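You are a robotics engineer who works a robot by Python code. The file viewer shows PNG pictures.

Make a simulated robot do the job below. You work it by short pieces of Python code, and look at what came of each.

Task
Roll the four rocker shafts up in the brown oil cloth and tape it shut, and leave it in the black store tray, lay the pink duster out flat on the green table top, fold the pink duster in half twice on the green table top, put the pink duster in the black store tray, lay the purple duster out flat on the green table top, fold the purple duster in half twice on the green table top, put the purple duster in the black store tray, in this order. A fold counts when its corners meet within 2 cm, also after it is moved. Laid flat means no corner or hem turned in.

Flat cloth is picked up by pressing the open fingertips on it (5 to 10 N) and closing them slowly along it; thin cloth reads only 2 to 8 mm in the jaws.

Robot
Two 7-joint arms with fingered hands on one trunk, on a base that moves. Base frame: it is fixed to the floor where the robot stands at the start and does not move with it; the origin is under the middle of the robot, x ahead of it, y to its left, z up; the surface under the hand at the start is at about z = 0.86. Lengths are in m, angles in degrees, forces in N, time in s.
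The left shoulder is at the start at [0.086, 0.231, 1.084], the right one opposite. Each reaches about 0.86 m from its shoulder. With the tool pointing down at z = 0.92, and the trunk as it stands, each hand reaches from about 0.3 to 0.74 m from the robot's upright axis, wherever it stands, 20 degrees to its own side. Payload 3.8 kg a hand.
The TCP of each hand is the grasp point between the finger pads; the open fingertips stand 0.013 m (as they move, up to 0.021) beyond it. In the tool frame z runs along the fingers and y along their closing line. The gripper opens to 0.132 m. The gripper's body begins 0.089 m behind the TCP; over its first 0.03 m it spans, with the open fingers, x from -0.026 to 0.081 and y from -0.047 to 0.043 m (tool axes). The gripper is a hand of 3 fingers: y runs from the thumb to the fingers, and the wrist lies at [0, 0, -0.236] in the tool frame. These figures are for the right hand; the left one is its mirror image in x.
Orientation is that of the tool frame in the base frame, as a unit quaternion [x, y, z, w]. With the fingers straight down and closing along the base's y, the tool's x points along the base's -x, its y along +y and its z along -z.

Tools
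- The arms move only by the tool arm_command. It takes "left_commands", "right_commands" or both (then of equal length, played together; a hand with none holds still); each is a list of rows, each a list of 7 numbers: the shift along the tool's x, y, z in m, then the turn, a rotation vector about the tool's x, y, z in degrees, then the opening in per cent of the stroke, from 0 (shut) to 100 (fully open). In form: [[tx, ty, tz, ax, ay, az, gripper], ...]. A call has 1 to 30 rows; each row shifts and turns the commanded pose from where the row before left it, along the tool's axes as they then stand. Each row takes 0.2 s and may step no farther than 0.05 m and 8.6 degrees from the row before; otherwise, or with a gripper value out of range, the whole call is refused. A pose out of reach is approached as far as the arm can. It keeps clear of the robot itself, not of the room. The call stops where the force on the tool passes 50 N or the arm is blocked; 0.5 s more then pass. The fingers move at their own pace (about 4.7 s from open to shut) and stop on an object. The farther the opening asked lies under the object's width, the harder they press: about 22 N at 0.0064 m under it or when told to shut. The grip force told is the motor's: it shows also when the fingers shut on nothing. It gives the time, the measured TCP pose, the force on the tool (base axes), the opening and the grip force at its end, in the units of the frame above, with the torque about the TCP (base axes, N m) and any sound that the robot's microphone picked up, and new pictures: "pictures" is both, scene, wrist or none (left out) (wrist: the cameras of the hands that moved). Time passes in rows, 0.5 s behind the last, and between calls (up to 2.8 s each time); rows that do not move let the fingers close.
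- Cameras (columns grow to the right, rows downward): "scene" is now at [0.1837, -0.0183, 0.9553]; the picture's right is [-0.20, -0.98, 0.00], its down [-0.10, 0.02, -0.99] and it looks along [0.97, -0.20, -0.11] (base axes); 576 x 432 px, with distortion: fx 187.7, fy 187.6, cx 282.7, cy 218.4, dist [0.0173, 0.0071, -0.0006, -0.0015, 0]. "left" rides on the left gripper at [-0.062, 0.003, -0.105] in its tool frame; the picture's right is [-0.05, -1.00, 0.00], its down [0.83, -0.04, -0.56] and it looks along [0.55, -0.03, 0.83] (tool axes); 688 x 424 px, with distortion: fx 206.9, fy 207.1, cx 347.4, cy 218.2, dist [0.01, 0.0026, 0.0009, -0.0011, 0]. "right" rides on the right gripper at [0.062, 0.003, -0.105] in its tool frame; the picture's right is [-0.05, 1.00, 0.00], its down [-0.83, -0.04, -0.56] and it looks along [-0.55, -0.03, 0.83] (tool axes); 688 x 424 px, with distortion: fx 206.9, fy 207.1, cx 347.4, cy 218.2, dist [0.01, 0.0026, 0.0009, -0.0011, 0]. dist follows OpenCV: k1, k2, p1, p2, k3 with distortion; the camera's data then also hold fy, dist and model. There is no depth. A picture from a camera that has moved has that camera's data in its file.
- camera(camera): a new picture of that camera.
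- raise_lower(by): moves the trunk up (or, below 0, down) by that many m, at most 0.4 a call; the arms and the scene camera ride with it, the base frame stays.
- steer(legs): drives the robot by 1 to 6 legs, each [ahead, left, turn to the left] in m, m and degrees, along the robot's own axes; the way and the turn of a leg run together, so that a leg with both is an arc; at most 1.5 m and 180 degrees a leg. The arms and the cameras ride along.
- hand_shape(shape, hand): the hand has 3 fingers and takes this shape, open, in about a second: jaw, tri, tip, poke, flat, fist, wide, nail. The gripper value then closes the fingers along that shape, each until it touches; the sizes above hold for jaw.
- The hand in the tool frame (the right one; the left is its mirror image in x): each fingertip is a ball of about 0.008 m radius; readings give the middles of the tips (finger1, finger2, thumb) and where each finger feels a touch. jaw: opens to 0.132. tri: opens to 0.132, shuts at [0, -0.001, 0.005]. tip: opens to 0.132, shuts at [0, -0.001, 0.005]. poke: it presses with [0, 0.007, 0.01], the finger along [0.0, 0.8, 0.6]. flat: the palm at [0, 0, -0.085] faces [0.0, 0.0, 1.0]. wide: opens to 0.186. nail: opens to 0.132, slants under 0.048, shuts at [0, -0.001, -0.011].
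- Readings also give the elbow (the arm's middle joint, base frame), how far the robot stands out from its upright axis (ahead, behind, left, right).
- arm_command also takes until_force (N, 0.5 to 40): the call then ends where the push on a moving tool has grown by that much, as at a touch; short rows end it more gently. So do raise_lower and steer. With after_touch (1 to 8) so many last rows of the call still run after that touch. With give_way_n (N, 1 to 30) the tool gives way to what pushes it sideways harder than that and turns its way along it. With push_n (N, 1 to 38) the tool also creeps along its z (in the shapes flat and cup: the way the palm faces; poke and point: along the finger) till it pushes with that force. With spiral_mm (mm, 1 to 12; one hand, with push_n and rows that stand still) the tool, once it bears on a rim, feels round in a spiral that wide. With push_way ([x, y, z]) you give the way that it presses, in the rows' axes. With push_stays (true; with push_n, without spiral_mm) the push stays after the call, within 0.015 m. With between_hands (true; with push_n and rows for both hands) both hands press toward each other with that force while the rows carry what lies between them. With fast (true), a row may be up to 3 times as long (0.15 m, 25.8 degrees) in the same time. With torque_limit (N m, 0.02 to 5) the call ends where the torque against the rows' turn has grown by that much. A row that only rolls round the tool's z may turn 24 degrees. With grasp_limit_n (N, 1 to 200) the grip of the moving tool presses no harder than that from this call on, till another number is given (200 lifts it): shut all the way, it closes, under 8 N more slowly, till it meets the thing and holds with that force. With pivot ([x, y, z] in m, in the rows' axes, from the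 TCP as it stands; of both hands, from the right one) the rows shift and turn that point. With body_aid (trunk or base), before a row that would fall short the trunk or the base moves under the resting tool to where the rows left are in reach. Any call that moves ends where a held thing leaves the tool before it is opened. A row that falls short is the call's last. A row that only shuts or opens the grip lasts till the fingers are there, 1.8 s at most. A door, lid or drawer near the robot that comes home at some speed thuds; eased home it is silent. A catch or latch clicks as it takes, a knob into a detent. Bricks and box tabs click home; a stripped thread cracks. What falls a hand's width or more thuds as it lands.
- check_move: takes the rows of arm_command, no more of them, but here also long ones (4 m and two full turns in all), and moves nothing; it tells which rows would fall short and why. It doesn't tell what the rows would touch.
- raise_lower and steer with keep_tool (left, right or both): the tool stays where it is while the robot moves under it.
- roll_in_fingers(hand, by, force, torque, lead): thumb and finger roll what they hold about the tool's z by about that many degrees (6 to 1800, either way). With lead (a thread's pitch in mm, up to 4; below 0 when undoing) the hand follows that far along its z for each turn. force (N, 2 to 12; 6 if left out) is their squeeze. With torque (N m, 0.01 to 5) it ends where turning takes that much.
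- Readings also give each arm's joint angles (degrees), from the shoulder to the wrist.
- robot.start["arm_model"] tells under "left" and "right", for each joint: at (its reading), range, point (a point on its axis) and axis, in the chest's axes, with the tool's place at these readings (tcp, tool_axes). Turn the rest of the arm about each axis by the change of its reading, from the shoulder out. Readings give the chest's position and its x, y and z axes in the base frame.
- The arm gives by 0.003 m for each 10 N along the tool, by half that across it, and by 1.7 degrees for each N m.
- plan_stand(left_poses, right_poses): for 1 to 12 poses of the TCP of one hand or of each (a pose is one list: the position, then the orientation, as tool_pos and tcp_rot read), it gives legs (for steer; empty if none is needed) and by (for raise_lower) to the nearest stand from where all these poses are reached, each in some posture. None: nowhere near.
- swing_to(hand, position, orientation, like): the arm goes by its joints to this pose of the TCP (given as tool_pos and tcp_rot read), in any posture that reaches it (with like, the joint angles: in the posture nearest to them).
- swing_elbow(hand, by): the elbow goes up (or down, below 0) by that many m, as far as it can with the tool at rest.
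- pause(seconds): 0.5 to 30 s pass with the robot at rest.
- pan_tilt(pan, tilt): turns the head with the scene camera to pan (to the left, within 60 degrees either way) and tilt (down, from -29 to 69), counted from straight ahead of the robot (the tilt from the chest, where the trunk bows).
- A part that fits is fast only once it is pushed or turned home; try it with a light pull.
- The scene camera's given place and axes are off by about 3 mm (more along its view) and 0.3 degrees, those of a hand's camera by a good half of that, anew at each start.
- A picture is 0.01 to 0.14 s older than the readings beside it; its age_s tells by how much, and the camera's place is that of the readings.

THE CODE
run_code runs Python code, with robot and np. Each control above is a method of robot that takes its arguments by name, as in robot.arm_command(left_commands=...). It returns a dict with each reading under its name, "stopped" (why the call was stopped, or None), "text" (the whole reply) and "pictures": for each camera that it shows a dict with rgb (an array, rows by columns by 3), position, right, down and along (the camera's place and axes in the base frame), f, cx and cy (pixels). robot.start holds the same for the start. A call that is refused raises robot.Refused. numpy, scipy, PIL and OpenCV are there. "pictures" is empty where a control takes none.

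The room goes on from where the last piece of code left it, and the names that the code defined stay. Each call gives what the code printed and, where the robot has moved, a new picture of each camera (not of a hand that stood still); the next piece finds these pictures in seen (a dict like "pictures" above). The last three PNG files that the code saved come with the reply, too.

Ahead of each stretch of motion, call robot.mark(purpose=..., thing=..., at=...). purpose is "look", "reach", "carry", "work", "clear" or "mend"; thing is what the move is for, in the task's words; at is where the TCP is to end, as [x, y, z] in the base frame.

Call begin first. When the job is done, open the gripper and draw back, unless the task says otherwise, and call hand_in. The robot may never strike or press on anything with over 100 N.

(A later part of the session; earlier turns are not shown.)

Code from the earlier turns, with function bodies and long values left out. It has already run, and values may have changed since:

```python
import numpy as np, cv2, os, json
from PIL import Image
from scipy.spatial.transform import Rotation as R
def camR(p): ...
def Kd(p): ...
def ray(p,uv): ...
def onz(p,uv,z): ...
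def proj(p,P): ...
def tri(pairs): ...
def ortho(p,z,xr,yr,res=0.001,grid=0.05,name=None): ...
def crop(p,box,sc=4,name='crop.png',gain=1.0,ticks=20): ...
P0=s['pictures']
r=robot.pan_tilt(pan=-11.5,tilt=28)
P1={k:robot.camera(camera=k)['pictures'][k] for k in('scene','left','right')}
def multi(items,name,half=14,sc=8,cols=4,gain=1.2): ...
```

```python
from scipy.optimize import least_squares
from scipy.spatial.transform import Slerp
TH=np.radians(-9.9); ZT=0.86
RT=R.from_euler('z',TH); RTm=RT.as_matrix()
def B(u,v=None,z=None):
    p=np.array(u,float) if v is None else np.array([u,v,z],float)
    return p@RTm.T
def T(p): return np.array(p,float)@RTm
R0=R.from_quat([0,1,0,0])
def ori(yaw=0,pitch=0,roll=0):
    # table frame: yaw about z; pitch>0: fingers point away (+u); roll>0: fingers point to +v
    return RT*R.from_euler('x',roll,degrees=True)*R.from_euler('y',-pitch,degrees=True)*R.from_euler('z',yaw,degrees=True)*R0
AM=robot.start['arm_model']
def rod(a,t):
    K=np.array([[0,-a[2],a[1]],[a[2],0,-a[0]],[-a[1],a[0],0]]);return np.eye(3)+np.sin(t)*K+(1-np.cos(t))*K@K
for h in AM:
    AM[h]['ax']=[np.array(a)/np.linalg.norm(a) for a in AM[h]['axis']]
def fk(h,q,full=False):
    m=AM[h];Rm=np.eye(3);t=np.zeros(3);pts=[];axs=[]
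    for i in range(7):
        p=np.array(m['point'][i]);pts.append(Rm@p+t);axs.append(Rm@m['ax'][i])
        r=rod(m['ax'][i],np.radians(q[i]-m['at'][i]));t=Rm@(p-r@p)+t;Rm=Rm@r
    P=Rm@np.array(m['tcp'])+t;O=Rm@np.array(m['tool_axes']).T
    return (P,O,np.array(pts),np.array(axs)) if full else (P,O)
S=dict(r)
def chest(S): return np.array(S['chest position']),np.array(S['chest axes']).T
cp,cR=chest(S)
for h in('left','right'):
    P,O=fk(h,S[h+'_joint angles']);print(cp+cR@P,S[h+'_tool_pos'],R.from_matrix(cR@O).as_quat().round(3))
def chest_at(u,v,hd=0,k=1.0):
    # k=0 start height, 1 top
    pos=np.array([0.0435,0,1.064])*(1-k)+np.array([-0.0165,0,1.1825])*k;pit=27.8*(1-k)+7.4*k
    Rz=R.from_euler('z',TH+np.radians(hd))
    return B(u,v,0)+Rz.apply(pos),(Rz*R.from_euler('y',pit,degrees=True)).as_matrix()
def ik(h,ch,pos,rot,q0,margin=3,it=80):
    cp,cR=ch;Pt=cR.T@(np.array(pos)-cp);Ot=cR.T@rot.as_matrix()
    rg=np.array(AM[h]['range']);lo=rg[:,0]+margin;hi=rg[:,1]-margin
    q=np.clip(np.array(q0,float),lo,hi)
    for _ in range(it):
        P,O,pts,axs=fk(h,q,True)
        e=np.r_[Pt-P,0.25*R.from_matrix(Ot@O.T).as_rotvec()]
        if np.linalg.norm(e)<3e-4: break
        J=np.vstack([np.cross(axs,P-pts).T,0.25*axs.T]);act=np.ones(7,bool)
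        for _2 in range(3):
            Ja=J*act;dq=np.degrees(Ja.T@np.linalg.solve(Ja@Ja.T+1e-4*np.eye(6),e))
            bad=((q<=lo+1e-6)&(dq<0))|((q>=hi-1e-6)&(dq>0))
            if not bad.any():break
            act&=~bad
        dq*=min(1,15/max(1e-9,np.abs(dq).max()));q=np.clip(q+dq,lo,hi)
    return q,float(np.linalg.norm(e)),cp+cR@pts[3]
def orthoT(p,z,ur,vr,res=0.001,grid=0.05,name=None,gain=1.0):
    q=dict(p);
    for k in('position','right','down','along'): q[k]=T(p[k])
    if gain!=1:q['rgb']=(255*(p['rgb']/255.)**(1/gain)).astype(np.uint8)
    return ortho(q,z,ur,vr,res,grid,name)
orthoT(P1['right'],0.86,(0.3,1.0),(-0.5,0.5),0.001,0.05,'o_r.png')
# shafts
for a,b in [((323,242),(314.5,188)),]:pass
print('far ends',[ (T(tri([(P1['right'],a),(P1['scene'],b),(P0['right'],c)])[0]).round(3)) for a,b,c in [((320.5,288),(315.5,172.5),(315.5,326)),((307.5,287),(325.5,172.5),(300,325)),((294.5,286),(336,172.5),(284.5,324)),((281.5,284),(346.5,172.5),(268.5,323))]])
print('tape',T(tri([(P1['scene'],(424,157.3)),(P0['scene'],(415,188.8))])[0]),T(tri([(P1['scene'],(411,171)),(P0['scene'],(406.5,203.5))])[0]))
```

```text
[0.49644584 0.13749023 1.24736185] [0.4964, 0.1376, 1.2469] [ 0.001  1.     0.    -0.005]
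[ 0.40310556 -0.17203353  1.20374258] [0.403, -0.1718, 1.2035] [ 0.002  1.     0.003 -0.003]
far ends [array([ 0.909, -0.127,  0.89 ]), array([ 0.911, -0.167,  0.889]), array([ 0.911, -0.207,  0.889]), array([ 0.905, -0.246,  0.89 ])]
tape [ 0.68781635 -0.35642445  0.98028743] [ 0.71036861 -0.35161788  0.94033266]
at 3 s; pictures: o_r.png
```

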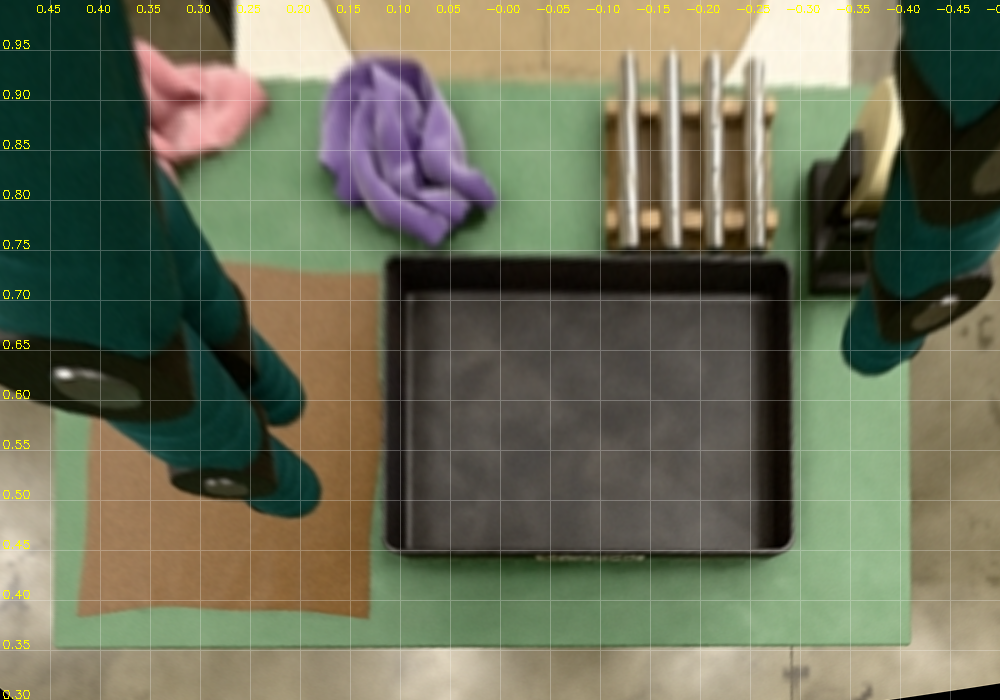

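```python
rng=np.random.default_rng(0)
def iks(h,ch,pos,rot,n=12,seeds=()):
    rg=np.array(AM[h]['range']);out=[]
    for q0 in list(seeds)+[rng.uniform(rg[:,0],rg[:,1]) for _ in range(n)]:
        q,e,el=ik(h,ch,pos,rot,q0,it=50)
        if e<1.5e-3: out.append((q,el))
    return out
qR=S['right_joint angles'];qL=S['left_joint angles']
for k in(1.0,0.5):
  for du in(0.30,0.36,0.42,0.48,0.54,0.6):
    ch=chest_at(0.1,0.266,0,k)
    q,e,_=ik('right',ch,B(0.1+du,0.21,0.88),ori(45),qR);q,e,_=ik('right',ch,B(0.1+du,0.21,0.88),ori(90),q)
    res=[]
    for sgn in(1,-1):
        qq=q.copy();last=None
        for p in range(0,85,5):
            qq2,e,el=ik('right',ch,B(0.1+du,0.21,0.88),ori(90,sgn*p),qq)
            if e>1.5e-3:break
            qq=qq2;last=sgn*p
        res.append((last,qq.round().tolist()))
    print(k,du,q.round(),res)
```

```text
1.0 0.3 [ 80.  41. -78. 125.  77. -86. -80.] [(70, [116.0, -20.0, -135.0, 132.0, 51.0, -110.0, 15.0]), (-75, [87.0, 15.0, -116.0, 48.0, 161.0, -112.0, -143.0])]
1.0 0.36 [ 80.  41. -75. 114.  79. -86. -91.] [(80, [112.0, -18.0, -144.0, 123.0, 46.0, -112.0, 11.0]), (-60, [87.0, 16.0, -100.0, 41.0, 141.0, -112.0, -141.0])]
1.0 0.42 [  81.   39.  -74.  101.   80.  -86. -102.] [(80, [64.0, 29.0, -104.0, 120.0, -28.0, -111.0, -68.0]), (-45, [85.0, 15.0, -79.0, 36.0, 115.0, -112.0, -141.0])]
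1.0 0.48 [  82.   35.  -72.   86.   81.  -86. -113.] [(80, [71.0, 30.0, -105.0, 112.0, -20.0, -103.0, -63.0]), (-30, [86.0, 15.0, -71.0, 34.0, 100.0, -106.0, -143.0])]
1.0 0.54 [  85.   29.  -72.   67.   82.  -85. -126.] [(80, [70.0, 31.0, -98.0, 103.0, -20.0, -91.0, -65.0]), (-15, [88.0, 16.0, -71.0, 35.0, 92.0, -96.0, -144.0])]
1.0 0.6 [  89.   17.  -71.   37.   83.  -84. -143.] [(80, [70.0, 30.0, -94.0, 92.0, -19.0, -80.0, -66.0]), (0, [89.0, 17.0, -71.0, 37.0, 83.0, -84.0, -143.0])]
0.5 0.3 [ 92.  44. -67. 133.  85. -95. -73.] [(10, [94.0, 42.0, -70.0, 140.0, 76.0, -98.0, -64.0]), (-80, [92.0, 29.0, -94.0, 67.0, 154.0, -112.0, -124.0])]
0.5 0.36 [ 91.  45. -66. 122.  85. -95. -85.] [(30, [85.0, 38.0, -69.0, 141.0, 49.0, -112.0, -70.0]), (-70, [105.0, 24.0, -113.0, 54.0, 161.0, -112.0, -139.0])]
0.5 0.42 [ 92.  44. -65. 110.  85. -95. -96.] [(80, [130.0, -4.0, -139.0, 131.0, 41.0, -112.0, 4.0]), (-55, [105.0, 23.0, -102.0, 45.0, 145.0, -112.0, -139.0])]
0.5 0.48 [  93.   42.  -65.   96.   84.  -94. -107.] [(80, [84.0, 35.0, -101.0, 126.0, -17.0, -112.0, -68.0]), (-40, [103.0, 22.0, -84.0, 38.0, 121.0, -112.0, -140.0])]
0.5 0.54 [  96.   37.  -66.   80.   84.  -93. -118.] [(80, [84.0, 38.0, -96.0, 118.0, -15.0, -100.0, -69.0]), (-25, [101.0, 20.0, -67.0, 35.0, 96.0, -109.0, -142.0])]
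0.5 0.6 [ 100.   30.  -67.   58.   83.  -92. -131.] [(80, [83.0, 39.0, -91.0, 108.0, -14.0, -89.0, -72.0]), (-10, [103.0, 21.0, -67.0, 35.0, 88.0, -99.0, -145.0])]
at 3 s; pictures: none, as the robot has not moved
```

```python
for k in(0.7,0.5,0.3):
 for v in(0.10,0.15,0.2):
    ch=chest_at(0.16,v,0,k);q=qR;o=[]
    for P,rt in[((0.6,-0.1,1.05),ori(0)),((0.818,-0.127,0.95),ori(0)),((0.818,-0.247,0.95),ori(0)),((0.818,-0.247,0.89),ori(0)),((0.7,0.1,0.97),ori(45)),((0.66,0.266,0.87),ori(90)),((0.55,0.266,0.87),ori(90)),((0.72,0.21,0.87),ori(90))]:
        q,e,el=ik('right',ch,B(P),rt,q);o.append((round(e,3),int(q[3]),int(q[6])))
    print(k,v,o)
print(robot.plan_stand(right_poses=[list(B(0.818,-0.247,0.89))+list(ori(0).as_quat()),list(B(0.6,0.266,0.87))+list(ori(90).as_quat())]))
```

```text
0.7 0.1 [(0.0, 107, -25), (0.0, 31, -72), (0.0, 14, -92), (0.0, 12, -93), (0.0, 67, -74), (0.0, 35, -120), (0.0, 73, -92), (0.0, 18, -136)]
0.7 0.15 [(0.0, 107, -33), (0.0, 30, -78), (0.011, 7, -101), (0.011, 5, -102), (0.068, 5, -111), (0.033, 5, -139), (0.093, 5, -133), (0.098, 5, -134)]
0.7 0.2 [(0.0, 106, -40), (0.0, 23, -86), (0.021, 23, -97), (0.021, 23, -96), (0.0, 79, -77), (0.0, 67, -110), (0.0, 95, -88), (0.0, 57, -124)]
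0.5 0.1 [(0.0, 108, -24), (0.0, 40, -67), (0.0, 32, -83), (0.0, 34, -82), (0.0, 70, -71), (0.0, 44, -114), (0.0, 77, -89), (0.0, 34, -127)]
0.5 0.15 [(0.0, 108, -31), (0.0, 39, -73), (0.0, 14, -97), (0.0, 20, -94), (0.0, 77, -73), (0.0, 60, -110), (0.0, 88, -87), (0.0, 52, -122)]
0.5 0.2 [(0.0, 106, -39), (0.0, 35, -80), (0.014, 8, -105), (0.012, 5, -106), (0.087, 5, -116), (0.063, 5, -143), (0.127, 5, -136), (0.046, 5, -153)]
0.3 0.1 [(0.0, 108, -22), (0.0, 47, -64), (0.0, 40, -79), (0.0, 43, -78), (0.0, 73, -69), (0.0, 50, -110), (0.0, 80, -86), (0.0, 43, -122)]
0.3 0.15 [(0.0, 108, -29), (0.0, 46, -69), (0.0, 31, -89), (0.0, 35, -87), (0.0, 80, -70), (0.0, 65, -106), (0.0, 91, -84), (0.0, 58, -118)]
0.3 0.2 [(0.0, 107, -38), (0.0, 42, -76), (0.005, 16, -101), (0.001, 10, -104), (0.0, 84, -73), (0.0, 76, -105), (0.0, 101, -83), (0.0, 68, -118)]
{'stopped': None, 'text': 'legs: [[0.225, 0.075, 0.0]]\nby: -0.1', 'legs': [[0.225, 0.075, 0.0]], 'by': -0.1, 'pictures': {}}
at 3 s; pictures: scene
```

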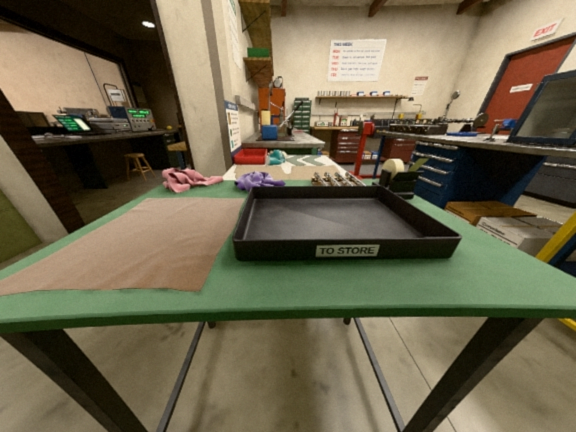

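```python
GR={'left':100.,'right':100.}
def pose(h): return T(S[h+'_tool_pos']),R.from_quat(S[h+'_tcp_rot'])
def upd(r):
    for k,v in r.items():
        if k not in('pictures',): S[k]=v
    return r
def rep(r=None,hs=('left','right')):
    r=r or S
    print('t',r.get('time'),'stopped:',r.get('stopped'))
    for h in hs:
        p,q=pose(h);m=(RT.inv()*q).as_matrix()
        print(f" {h}: T{p.round(4)} z{m[:,2].round(2)} y{m[:,1].round(2)} F{T(S[h+'_contact_force']).round(1)} w{S[h+'_gripper_width']} gf{S[h+'_grip_force']} q{np.round(S[h+'_joint angles']).astype(int).tolist()}")
    known=('time','left_tool','left_tcp','left_contact','left_wrist','left_gripper','left_grip','left_shape','left_fingertips','left_joint','left_elbow','right_tool','right_tcp','right_contact','right_wrist','right_gripper','right_grip','right_shape','right_fingertips','right_joint','right_elbow','trunk','robot x','stands','chest','head')
    for l in r.get('text','').split('\n'):
        if l and not l.startswith(known): print('  >',l)
def base():
    x,y,hd=S['robot x, y, heading'];return T([x,y,0])[:2].round(4),round(hd-np.degrees(TH),2)
def stand(u,v,hd=0,**kw):
    x,y,h0=S['robot x, y, heading'];d=B(u,v,0)-[x,y,0];dh=np.degrees(TH)+hd-h0
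    if abs(dh)<1: dh=0.
    l=R.from_euler('z',-(h0+dh/2),degrees=True).apply(d)
    r=upd(robot.steer(legs=[[float(l[0]),float(l[1]),float(dh)]],**kw));print('base',base());return r
def mark(purpose,thing,at): robot.mark(purpose=purpose,thing=thing,at=[round(float(a),3) for a in B(at)])
def W(p,rot=None,g=None,step=0.045,n=None): return dict(p=None if p is None else np.array(p,float),r=rot,g=g,step=step,n=n)
def plan(left=None,right=None,start=None,blend=True):
    # waypoints in table frame -> dense poses per row; both hands share timing segment by segment when lists are equally long
    hs={h:w for h,w in(('left',left),('right',right)) if w}
    segs={}
    for h,ws in hs.items():
        p,q=(start or {}).get(h) or pose(h);g=GR[h];L=[]
        for w in ws:
            p2=p if w['p'] is None else w['p'];q2=q if w['r'] is None else w['r'];g=g if w['g'] is None else w['g']
            n=w['n'] or 1
            n=max(n,int(np.ceil(np.linalg.norm(p2-p)/w['step']-1e-9)),int(np.ceil(np.degrees((q.inv()*q2).magnitude())/8.0-1e-9)))
            L.append([p,q,p2,q2,g,n]);p,q=p2,q2
        segs[h]=L
    if len(segs)==2 and len(segs['left'])==len(segs['right']):
        for a,b in zip(segs['left'],segs['right']): a[5]=b[5]=max(a[5],b[5])
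    out={}
    for h,L in segs.items():
        D=[(L[0][0],L[0][1],GR[h])]
        for p,q,p2,q2,g,n in L:
            rv=(q.inv()*q2).as_rotvec()
            for i in range(1,n+1): D.append((p+(p2-p)*i/n,q*R.from_rotvec(rv*i/n),g))
        out[h]=D
    N=max(len(D) for D in out.values())
    for D in out.values():
        while len(D)<N: D.append(D[-1])
    return out
def torows(D):
    rows=[]
    for (p,q,_),(p2,q2,g) in zip(D[:-1],D[1:]):
        rows.append([float(x) for x in np.r_[q.inv().apply(B(p2-p)),np.degrees((q.inv()*q2).as_rotvec()),g]])
    return rows
def chk(left=None,right=None):
    out=plan(left,right);rows={h:torows(D) for h,D in out.items()};n=len(next(iter(rows.values())))
    if n>30:
        k=int(np.ceil(n/29));rows={h:torows(D[:-1:k]+[D[-1]]) for h,D in out.items()}
    print(n,robot.check_move(**{h+'_commands':x for h,x in rows.items()})['text'])
CMD={}
def go(left=None,right=None,start=None,show=True,**kw):
    out=plan(left,right,start);rows={h:torows(D) for h,D in out.items()};n=len(next(iter(rows.values())))
    for i in range(0,n,30):
        r=upd(robot.arm_command(**{h+'_commands':x[i:i+30] for h,x in rows.items()},**kw))
        for h in rows: GR[h]=rows[h][min(i+29,n-1)][6]
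        if r['stopped']:break
    for h,D in out.items(): CMD[h]=(D[-1][0],D[-1][1])
    if show: rep(r,tuple(rows))
    return r
def G(w): return float(np.clip(w/0.132*100,0,100))
def cam(k): return robot.camera(camera=k)['pictures'][k]
mark('reach','rocker shafts',(0.6,-0.04,1.14))
r=stand(0.18,0.13);rep(r)
r=upd(robot.raise_lower(by=-0.055));rep(r);print(base(),S['chest position'],S['chest axes'])
```

```text
base (array([0.1732, 0.1368]), np.float64(0.0))
t 5.3 stopped: None
 left: T[0.6719 0.268  1.2464] z[-0.01 -0.   -1.  ] y[ 0.  1. -0.] F[0.5 0.2 0.1] w0.1317 gf0.0 q[118, 47, -69, 64, -71, 114, -42]
 right: T[ 0.5781 -0.0411  1.2033] z[-0.01  0.   -1.  ] y[0. 1. 0.] F[ 0.3 -0.4 -0.2] w0.1317 gf0.0 q[104, 61, -53, 98, 113, -115, -22]
t 6.6 stopped: None
 left: T[0.6703 0.2677 1.1951] z[-0. -0. -1.] y[ 0.01  1.   -0.  ] F[-0.4 -0.2  0. ] w0.1317 gf0.1 q[131, 55, -67, 76, -68, 115, -32]
 right: T[ 0.5761 -0.0418  1.1503] z[-0.  0. -1.] y[0.01 1.   0.  ] F[ 0.1 -0.2 -0.2] w0.1317 gf0.0 q[117, 67, -50, 106, 118, -115, -14]
(array([0.1734, 0.137 ]), np.float64(0.0)) [0.2168, 0.095, 1.1285] [[0.9257, -0.1632, -0.3413], [0.1736, 0.9848, -0.0001], [0.3361, -0.0592, 0.9399]]
at 7 s; pictures: scene, right, left
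```

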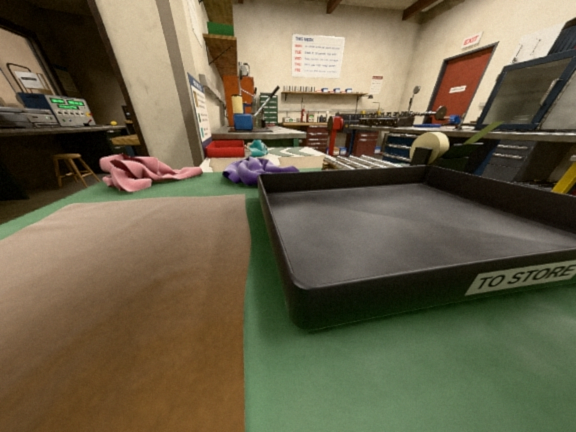

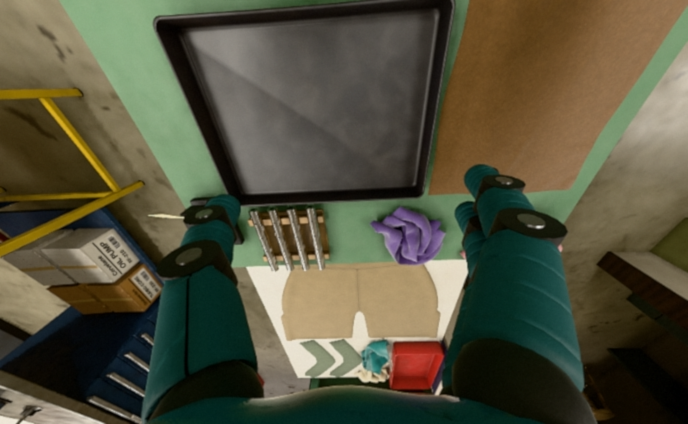

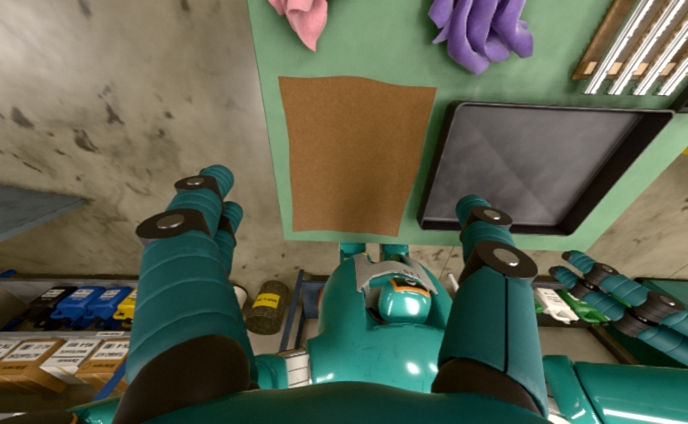

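```python
P2=dict(seen)
Lw=[W((0.60,0.46,1.05),ori(90),G(0.05),n=14)]
Rw=[W((0.812,-0.127,0.96),ori(0),G(0.027),n=14)]
chk(Lw,Rw)
mark('reach','rocker shaft 1',(0.812,-0.127,0.96))
r=go(Lw,Rw)
```

```text
14 every row is in reach
left fingertips at the last pose, as now bent (base frame): [[0.599, 0.375, 1.042], [0.594, 0.351, 1.042], [0.743, 0.337, 1.042]]
right fingertips at the last pose, as now bent (base frame): [[0.78, -0.189, 0.953], [0.804, -0.194, 0.953], [0.766, -0.338, 0.954]]
t 9.9 stopped: None
 left: T[0.5996 0.4604 1.0472] z[-0.01  0.   -1.  ] y[-1.   -0.    0.01] F[-0.3 -0.4  0.3] w0.05 gf0.0 q[128, 95, -92, 112, -68, 93, 43]
 right: T[ 0.8133 -0.1263  0.9577] z[-0.    0.01 -1.  ] y[-0.    1.    0.01] F[-0.1 -0.   0. ] w0.0266 gf0.0 q[106, 53, -73, 56, 94, -94, -63]
  > left joints allow a turn about the tool's z of: [210.0, -130.0]
  > right joints allow a turn about the tool's z of: [230.0, -110.0]
at 10 s; pictures: scene, right, left
```

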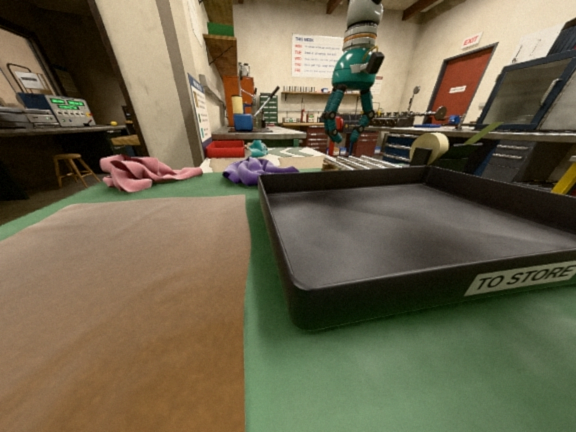

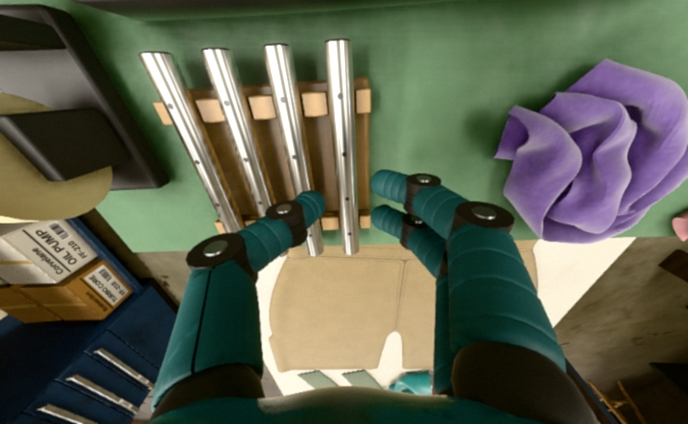

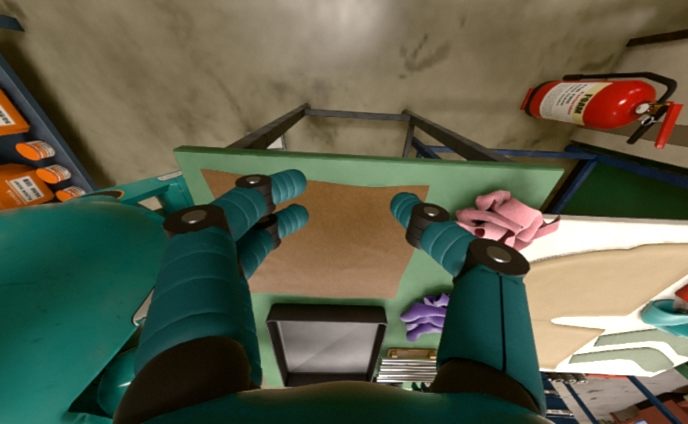

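```python
P3=dict(seen)
crop(P3['right'],(120,20,420,270),4,'c1.png',1.2,20)
crop(P3['scene'],(290,0,430,190),5,'c2.png',1.6,10)
orthoT(P3['right'],0.889,(0.68,0.96),(-0.42,-0.05),0.0004,0.02,'o_r.png')
print(S['right_fingertips'])
```

```text
[[0.0119, 0.0208, 0.005], [-0.0121, 0.0208, 0.0047], [-0.0002, -0.0238, 0.0034]]
at 10 s; pictures: c1.png, c2.png, o_r.png
```

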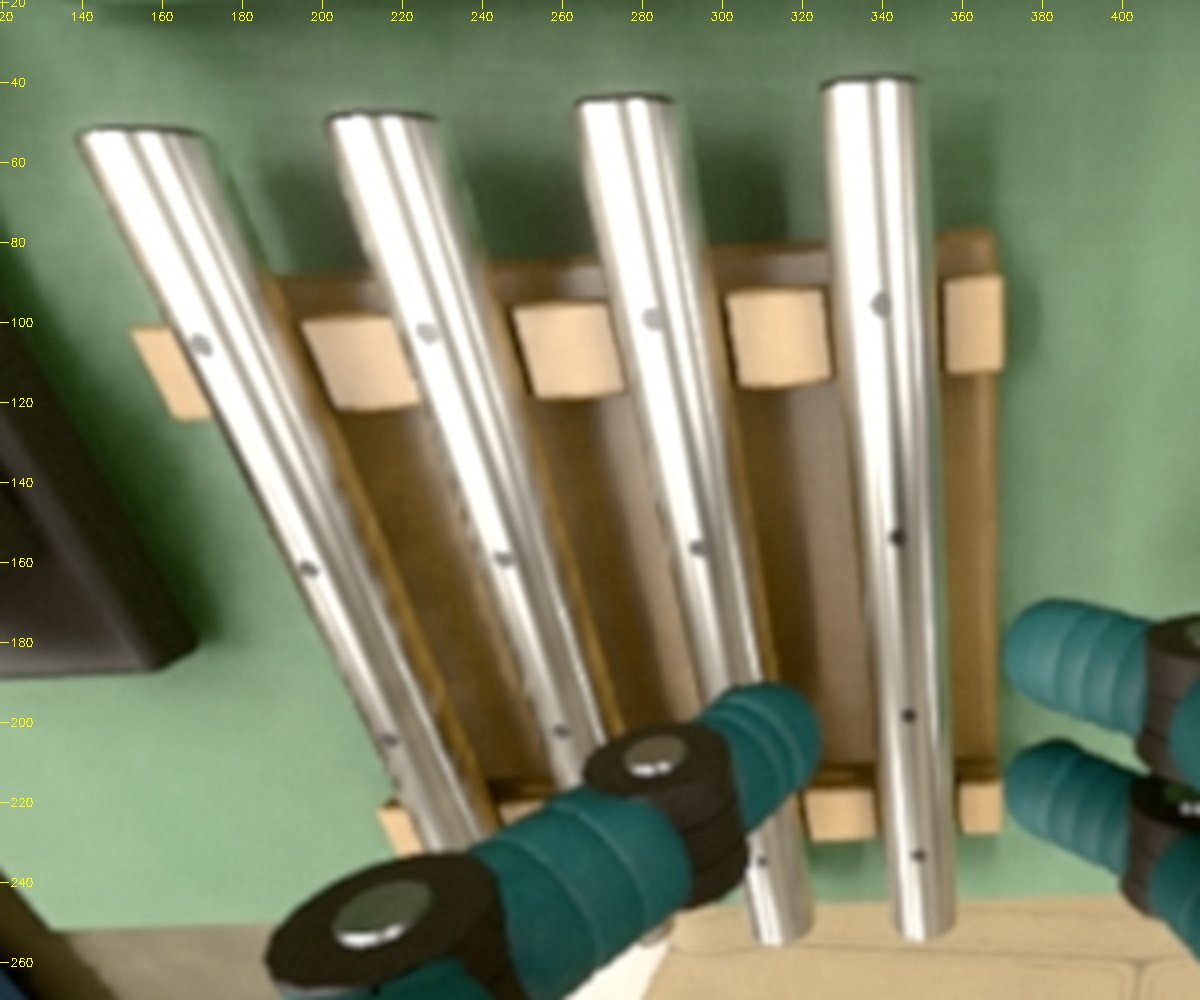

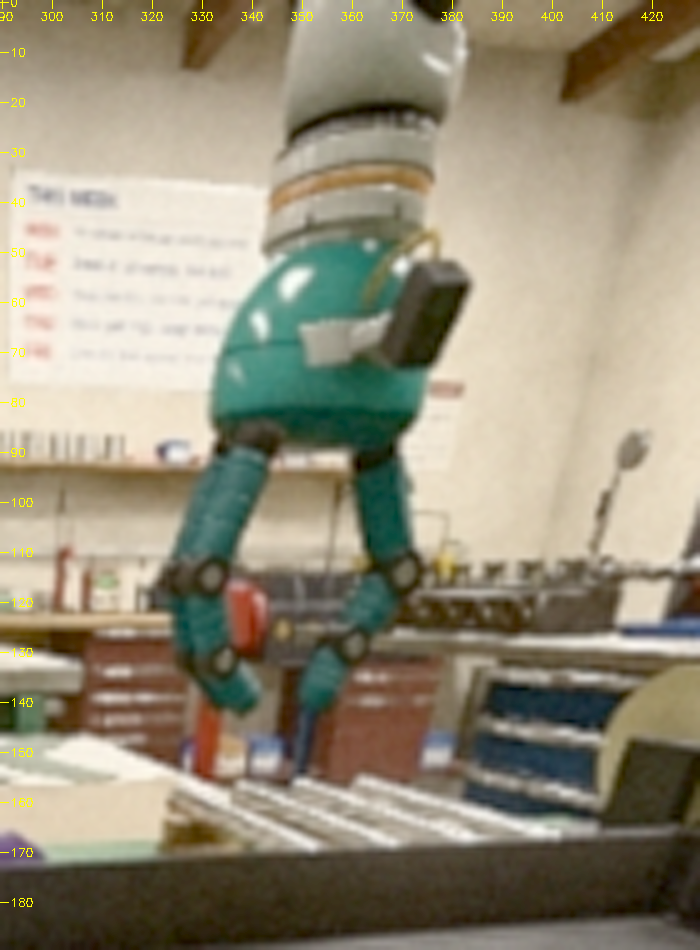

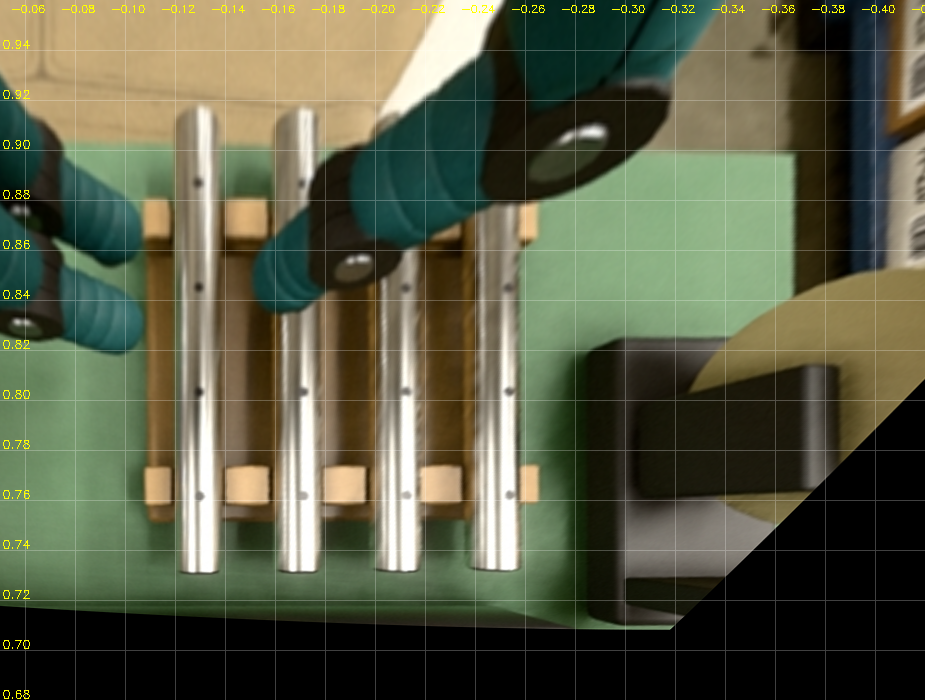

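```python
def tips(h,S_=None):
    S_=S_ or S;return R.from_quat(S_[h+'_tcp_rot']).apply(S_[h+'_fingertips'])+S_[h+'_tool_pos']
def drawtips(h,p,box,name,sc=6):
    im=crop(p,box,sc,None,1.3,10)
    for X in tips(h):
        uv=proj(p,X);d=np.linalg.norm(X-p['position'])
        cv2.circle(im,(int((uv[0]-box[0]+.5)*sc),int((uv[1]-box[1]+.5)*sc)),int(0.008/d*p['f']*sc),(255,0,0),1)
    Image.fromarray(im).save(name)
drawtips('right',P3['right'],(270,150,440,260),'c1.png')
drawtips('left',P3['left'],(250,150,440,260),'c2.png')
orthoT(P2['left'],0.861,(0.33,0.85),(0.05,0.48),0.0006,0.05,'o_l.png')
```

```text
at 10 s; pictures: c1.png, c2.png, o_l.png
```

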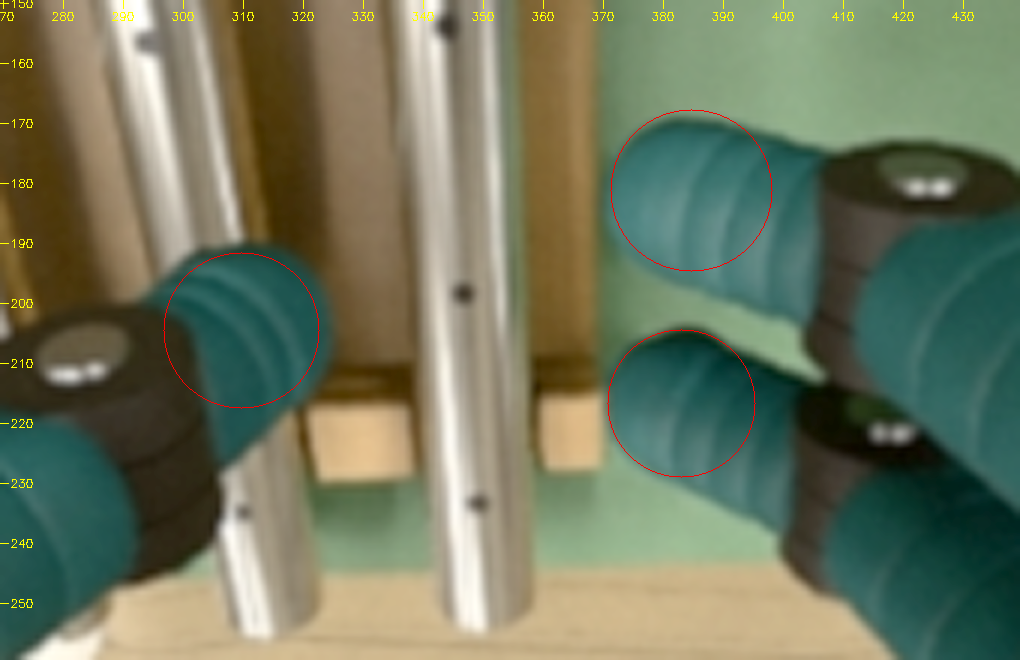

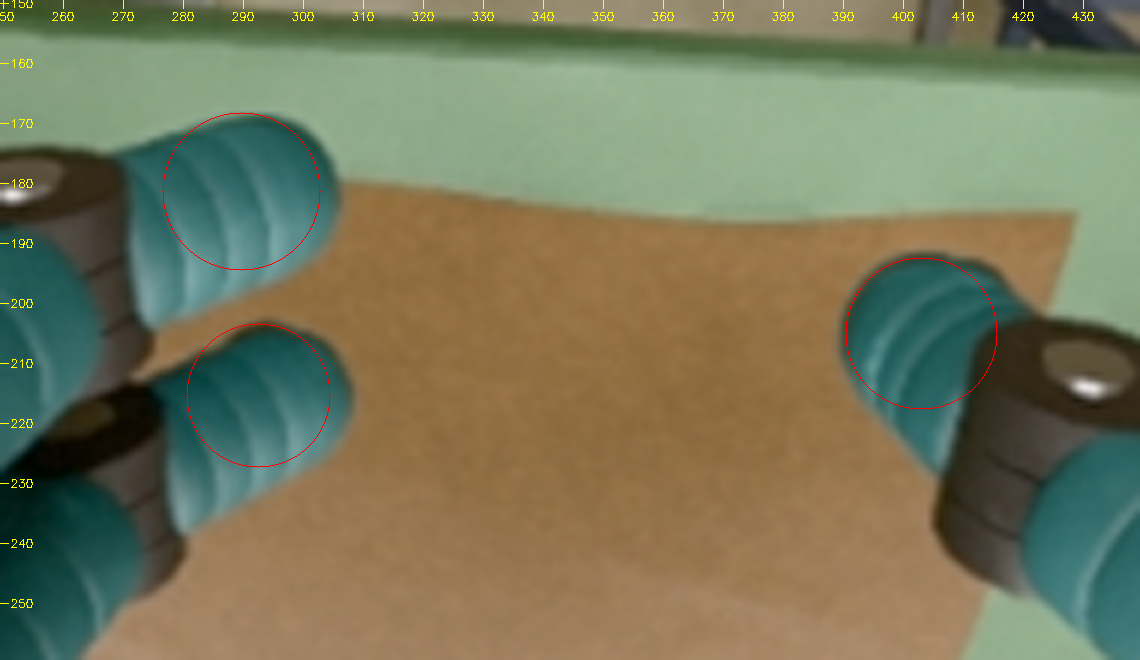

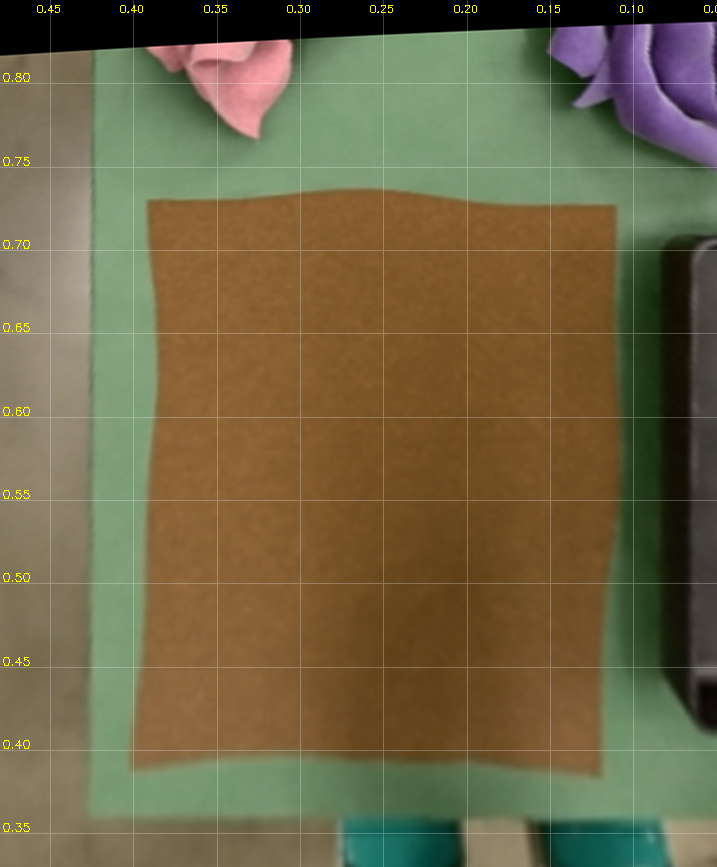

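```python
orthoT(P2['right'],0.861,(0.33,0.85),(0.05,0.48),0.0008,0.05,'o_r.png')
mark('reach','rocker shaft 1',(0.8225,-0.1265,0.8935))
r=go(right=[W((0.8225,-0.1265,0.925),ori(0),G(0.021),n=2),W((0.8225,-0.1265,0.8935),step=0.011)])
r=go(right=[W(None,None,0,n=1)],grasp_limit_n=20)
print(S['right_fingertips'])
```

```text
t 11.2 stopped: None
 right: T[ 0.822  -0.1272  0.8939] z[ 0. -0. -1.] y[ 0.  1. -0.] F[ 0.  -0.1  0.1] w0.02 gf0.1 q[101, 50, -73, 54, 91, -88, -64]
  > right joints allow a turn about the tool's z of: [230.0, -100.0]
t 12.0 stopped: None
 right: T[ 0.8221 -0.1272  0.8936] z[ 0. -0. -1.] y[ 0.  1. -0.] F[ 0.4 -0.6  1.3] w0.0141 gf20.4 q[101, 50, -73, 54, 91, -88, -64]
  > left_mean force: [-0.33, -0.33, 0.29]
  > right_mean force: [0.03, -0.13, 0.44]
  > right_touch: [[0.0109, 0.0079, 0.0056], [-0.012, 0.0091, 0.006], [-0.0006, -0.0104, 0.006]]
  > right joints allow a turn about the tool's z of: [230.0, -100.0]
[[0.012, 0.0136, 0.0045], [-0.012, 0.0145, 0.0053], [0.0004, -0.0143, 0.0038]]
at 12 s; pictures: scene, right, o_r.png
```

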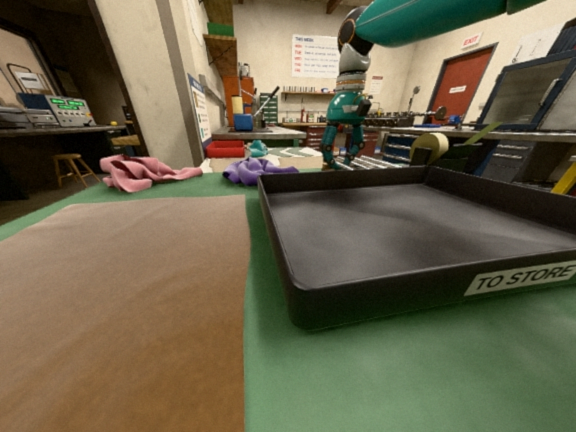

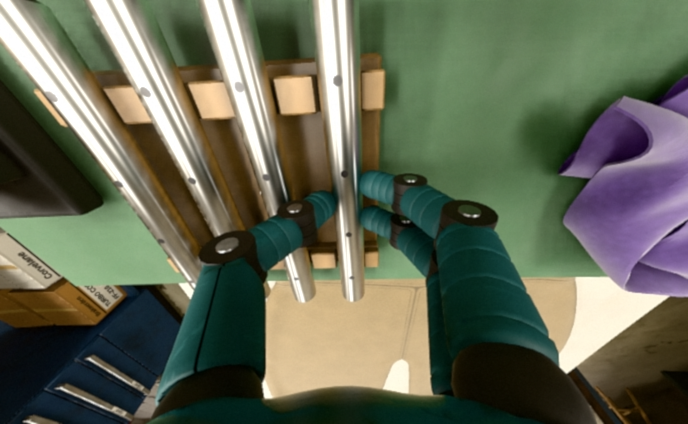

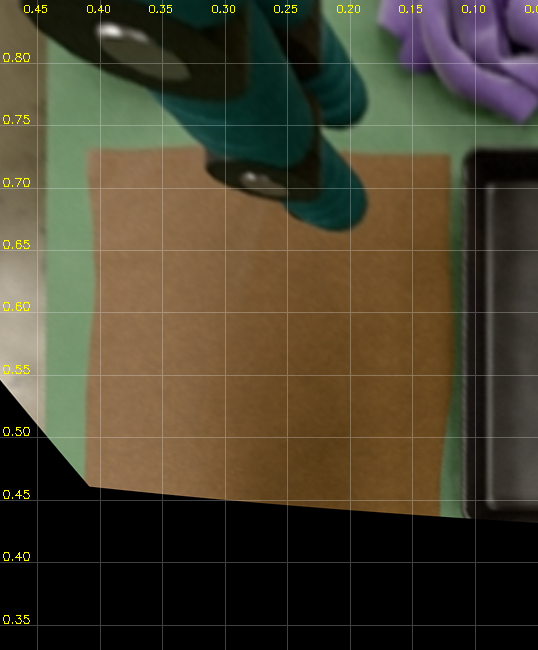

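```python
VC=0.26
mark('carry','rocker shaft 1',(0.6445,VC,0.876))
Rw=[W((0.8225,-0.1265,0.925),step=0.016),W((0.81,-0.10,0.955),ori(4),n=2),W((0.66,0.23,0.95),ori(80)),W((0.6445,VC,0.915),ori(90),n=2),W((0.6445,VC,0.892),n=2)]
chk(right=Rw)
r=go(right=Rw)
pr=cam('right');pl=cam('left')
orthoT(pr,0.861,(0.4,0.8),(0.08,0.46),0.0006,0.05,'o_r.png')
```

```text
18 every row is in reach
right fingertips at the last pose, as now bent (base frame): [[0.663, 0.136, 0.886], [0.667, 0.159, 0.886], [0.694, 0.143, 0.887]]
t 16.1 stopped: None
 right: T[0.6436 0.2593 0.8913] z[ 0. -0. -1.] y[-1. -0. -0.] F[-0.2 -0.  -2.8] w0.0129 gf19.7 q[111, 14, -75, 70, 90, -89, -101]
  > right_touch: [[0.0119, 0.008, 0.0061], [-0.0118, 0.0088, 0.0059], [0.0008, -0.0077, 0.0044]]
  > right joints allow a turn about the tool's z of: [270.0, -70.0]
at 16 s; pictures: scene, right, o_r.png
```

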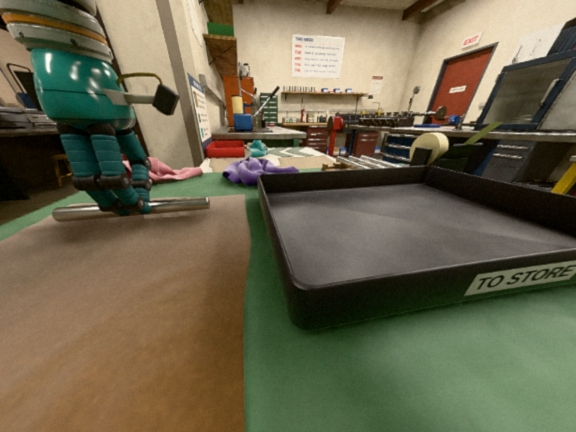

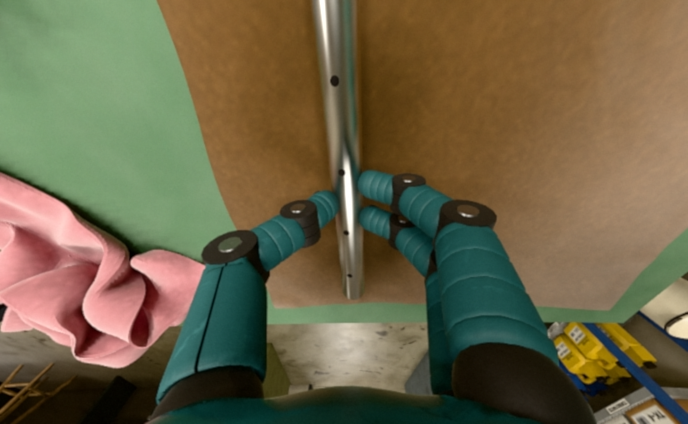

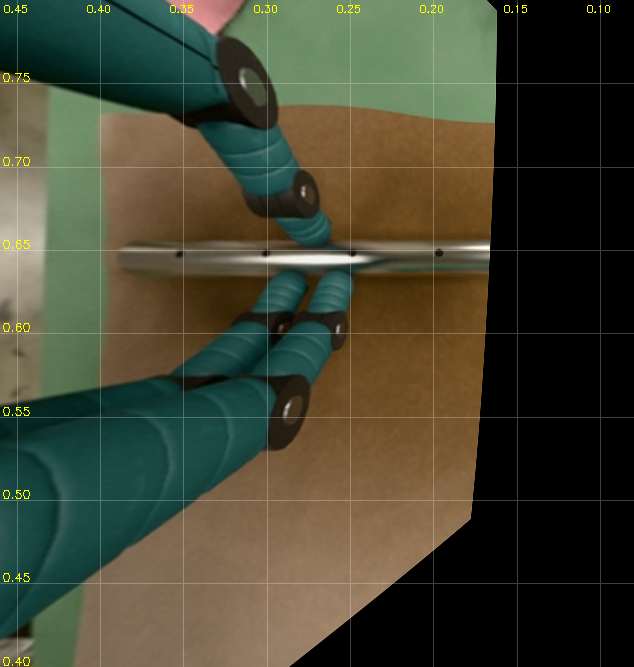

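```python
VC=0.254
r=go(right=[W((0.6445,VC,0.883),ori(90),n=1),W((0.6445,VC,0.868),step=0.004)],until_force=3)
```

```text
t 17.5 stopped: stopped in row 4 (right hand): the force on the tool changed by as much as was asked; the commanded pose now lies on the row's line, as far along as the tool got
 right: T[0.6453 0.2545 0.8807] z[ 0.  0. -1.] y[-1.  0. -0.] F[-0.1 -0.  -1.7] w0.0129 gf19.8 q[110, 15, -76, 71, 90, -87, -101]
  > right_touch: [[0.0113, 0.0085, 0.0052], [-0.0131, 0.0073, 0.0063], [-0.0003, -0.0083, 0.0049]]
  > right joints allow a turn about the tool's z of: [270.0, -70.0]
  > stopped in row 4 (right hand): the force on the tool changed by as much as was asked; the commanded pose now lies on the row's line, as far along as the tool got
at 17 s; pictures: scene, right
```

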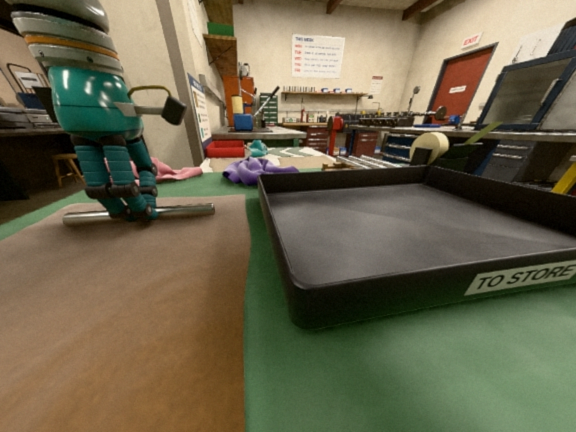

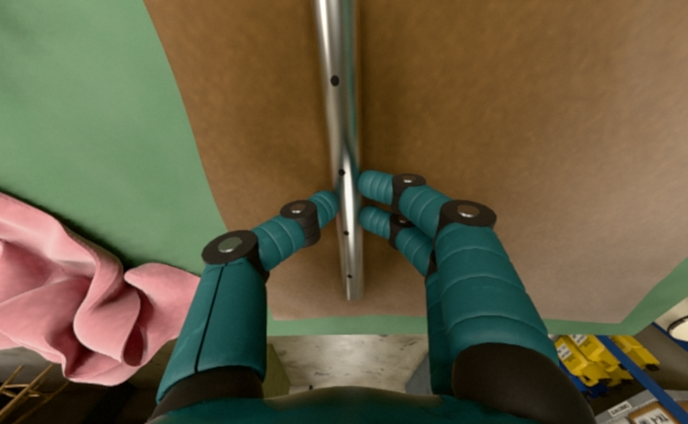

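```python
r=go(right=[W((0.6445,VC,0.8795),ori(90),n=1),W(None,None,G(0.022),n=1)])
SV=[-0.129,-0.169,-0.2085,-0.248]
def to_shaft(i,u0):
    v=SV[i]+0.0025
    mark('reach',f'rocker shaft {i+1}',(0.8225,v,0.8935))
    return go(right=[W((u0,VC,0.905),ori(90),step=0.013),W((u0+0.01,VC-0.03,0.945),ori(82),n=2),W((0.81,v+0.025,0.955),ori(5)),W((0.8225,v,0.935),ori(0),n=2)])
r=to_shaft(1,0.6445)
pr=cam('right');orthoT(pr,0.889,(0.70,0.94),(-0.30,-0.08),0.0004,0.02,'o_r.png')
pl=cam('left');orthoT(pl,0.872,(0.4,0.8),(0.08,0.46),0.0006,0.05,'o_l.png')
```

```text
t 18.5 stopped: None
 right: T[0.6439 0.2538 0.8789] z[-0.01  0.   -1.  ] y[-1.    0.    0.01] F[-0.2 -0.2  0.1] w0.0207 gf0.0 q[110, 15, -76, 71, 90, -87, -101]
  > right joints allow a turn about the tool's z of: [270.0, -70.0]
t 22.8 stopped: None
 right: T[ 0.824  -0.1655  0.9366] z[-0.  0. -1.] y[-0.  1.  0.] F[-0.   0.1  0. ] w0.0226 gf0.0 q[103, 53, -72, 51, 92, -93, -70]
  > right joints allow a turn about the tool's z of: [240.0, -100.0]
at 23 s; pictures: scene, right, o_r.png, o_l.png
```

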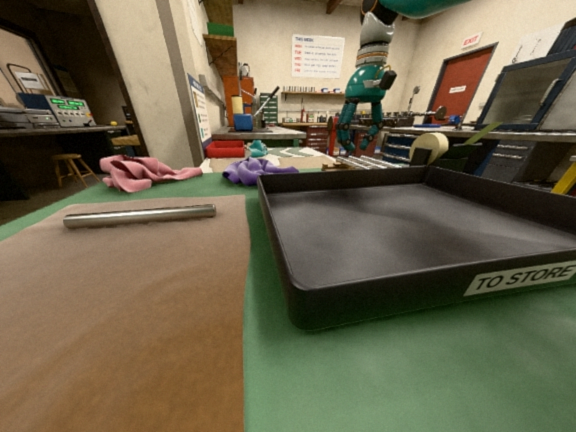

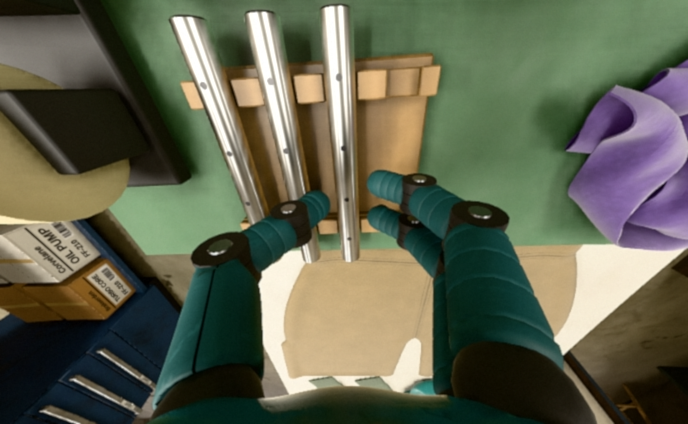

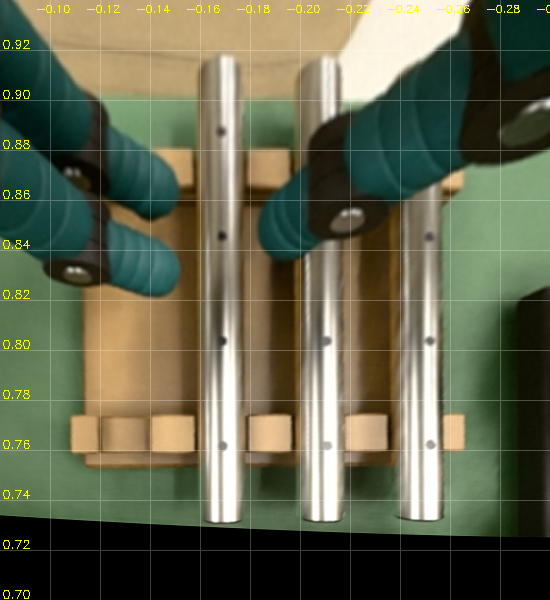

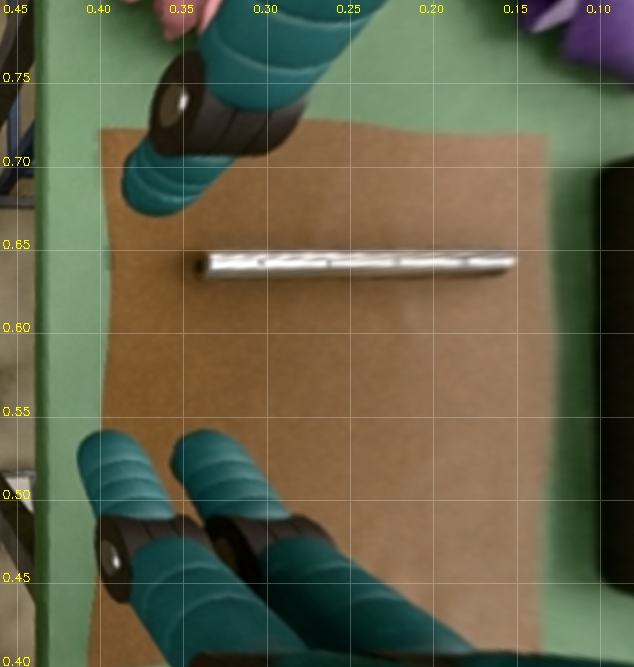

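```python
def grip_shaft(i):
    v=SV[i]+0.0025
    go(right=[W((0.8225,v,0.8935),ori(0),G(0.021),step=0.011)],show=False)
    r=go(right=[W(None,None,0,n=1)],grasp_limit_n=20)
    return 0.011<S['right_gripper_width']<0.018
def place_shaft(i,u):
    v=SV[i]+0.0025
    mark('carry',f'rocker shaft {i+1}',(u,VC,0.8795))
    r=go(right=[W((0.8225,v,0.925),ori(0),step=0.016),W((0.81,v+0.027,0.955),ori(4),n=2),W((u+0.015,VC-0.03,0.95),ori(80)),W((u,VC,0.915),ori(90),n=2),W((u,VC,0.890),n=2),W((u,VC,0.8795),n=3)])
    if r['stopped'] or S['right_gripper_width']<0.011: return False
    go(right=[W(None,None,G(0.022),n=1)],show=False)
    return True
if grip_shaft(1) and place_shaft(1,0.607):
    r=to_shaft(2,0.607)
pl=cam('left');orthoT(pl,0.872,(0.4,0.8),(0.08,0.46),0.0006,0.05,'o_l.png')
```

```text
t 25.1 stopped: None
 right: T[ 0.8221 -0.1668  0.8934] z[ 0.01 -0.   -1.  ] y[-0.  1. -0.] F[ 0.  -0.1  0.3] w0.0152 gf19.8 q[99, 53, -72, 53, 91, -88, -69]
  > left_mean force: [-0.02, -0.04, 0.0]
  > right_mean force: [0.0, -0.07, 0.38]
  > right_touch: [[0.0129, 0.0075, 0.0054], [-0.0115, 0.0074, 0.0056], [-0.0002, -0.0107, 0.006]]
  > right joints allow a turn about the tool's z of: [240.0, -100.0]
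t 29.6 stopped: None
 right: T[0.6085 0.2546 0.8799] z[ 0. -0. -1.] y[-1.  0. -0.] F[-0.8 -0.5 -0.2] w0.0141 gf20.3 q[109, 16, -76, 80, 88, -88, -93]
  > right_touch: [[0.0123, 0.0081, 0.0063], [-0.0119, 0.0081, 0.0065], [-0.0003, -0.0087, 0.0051]]
  > right joints allow a turn about the tool's z of: [260.0, -70.0]
t 35.1 stopped: None
 right: T[ 0.8227 -0.2063  0.9346] z[-0.01  0.   -1.  ] y[-0.  1.  0.] F[ 0.  -0.2  0.1] w0.0222 gf0.1 q[102, 55, -72, 48, 92, -93, -75]
  > right joints allow a turn about the tool's z of: [240.0, -90.0]
at 35 s; pictures: scene, right, o_l.png
```

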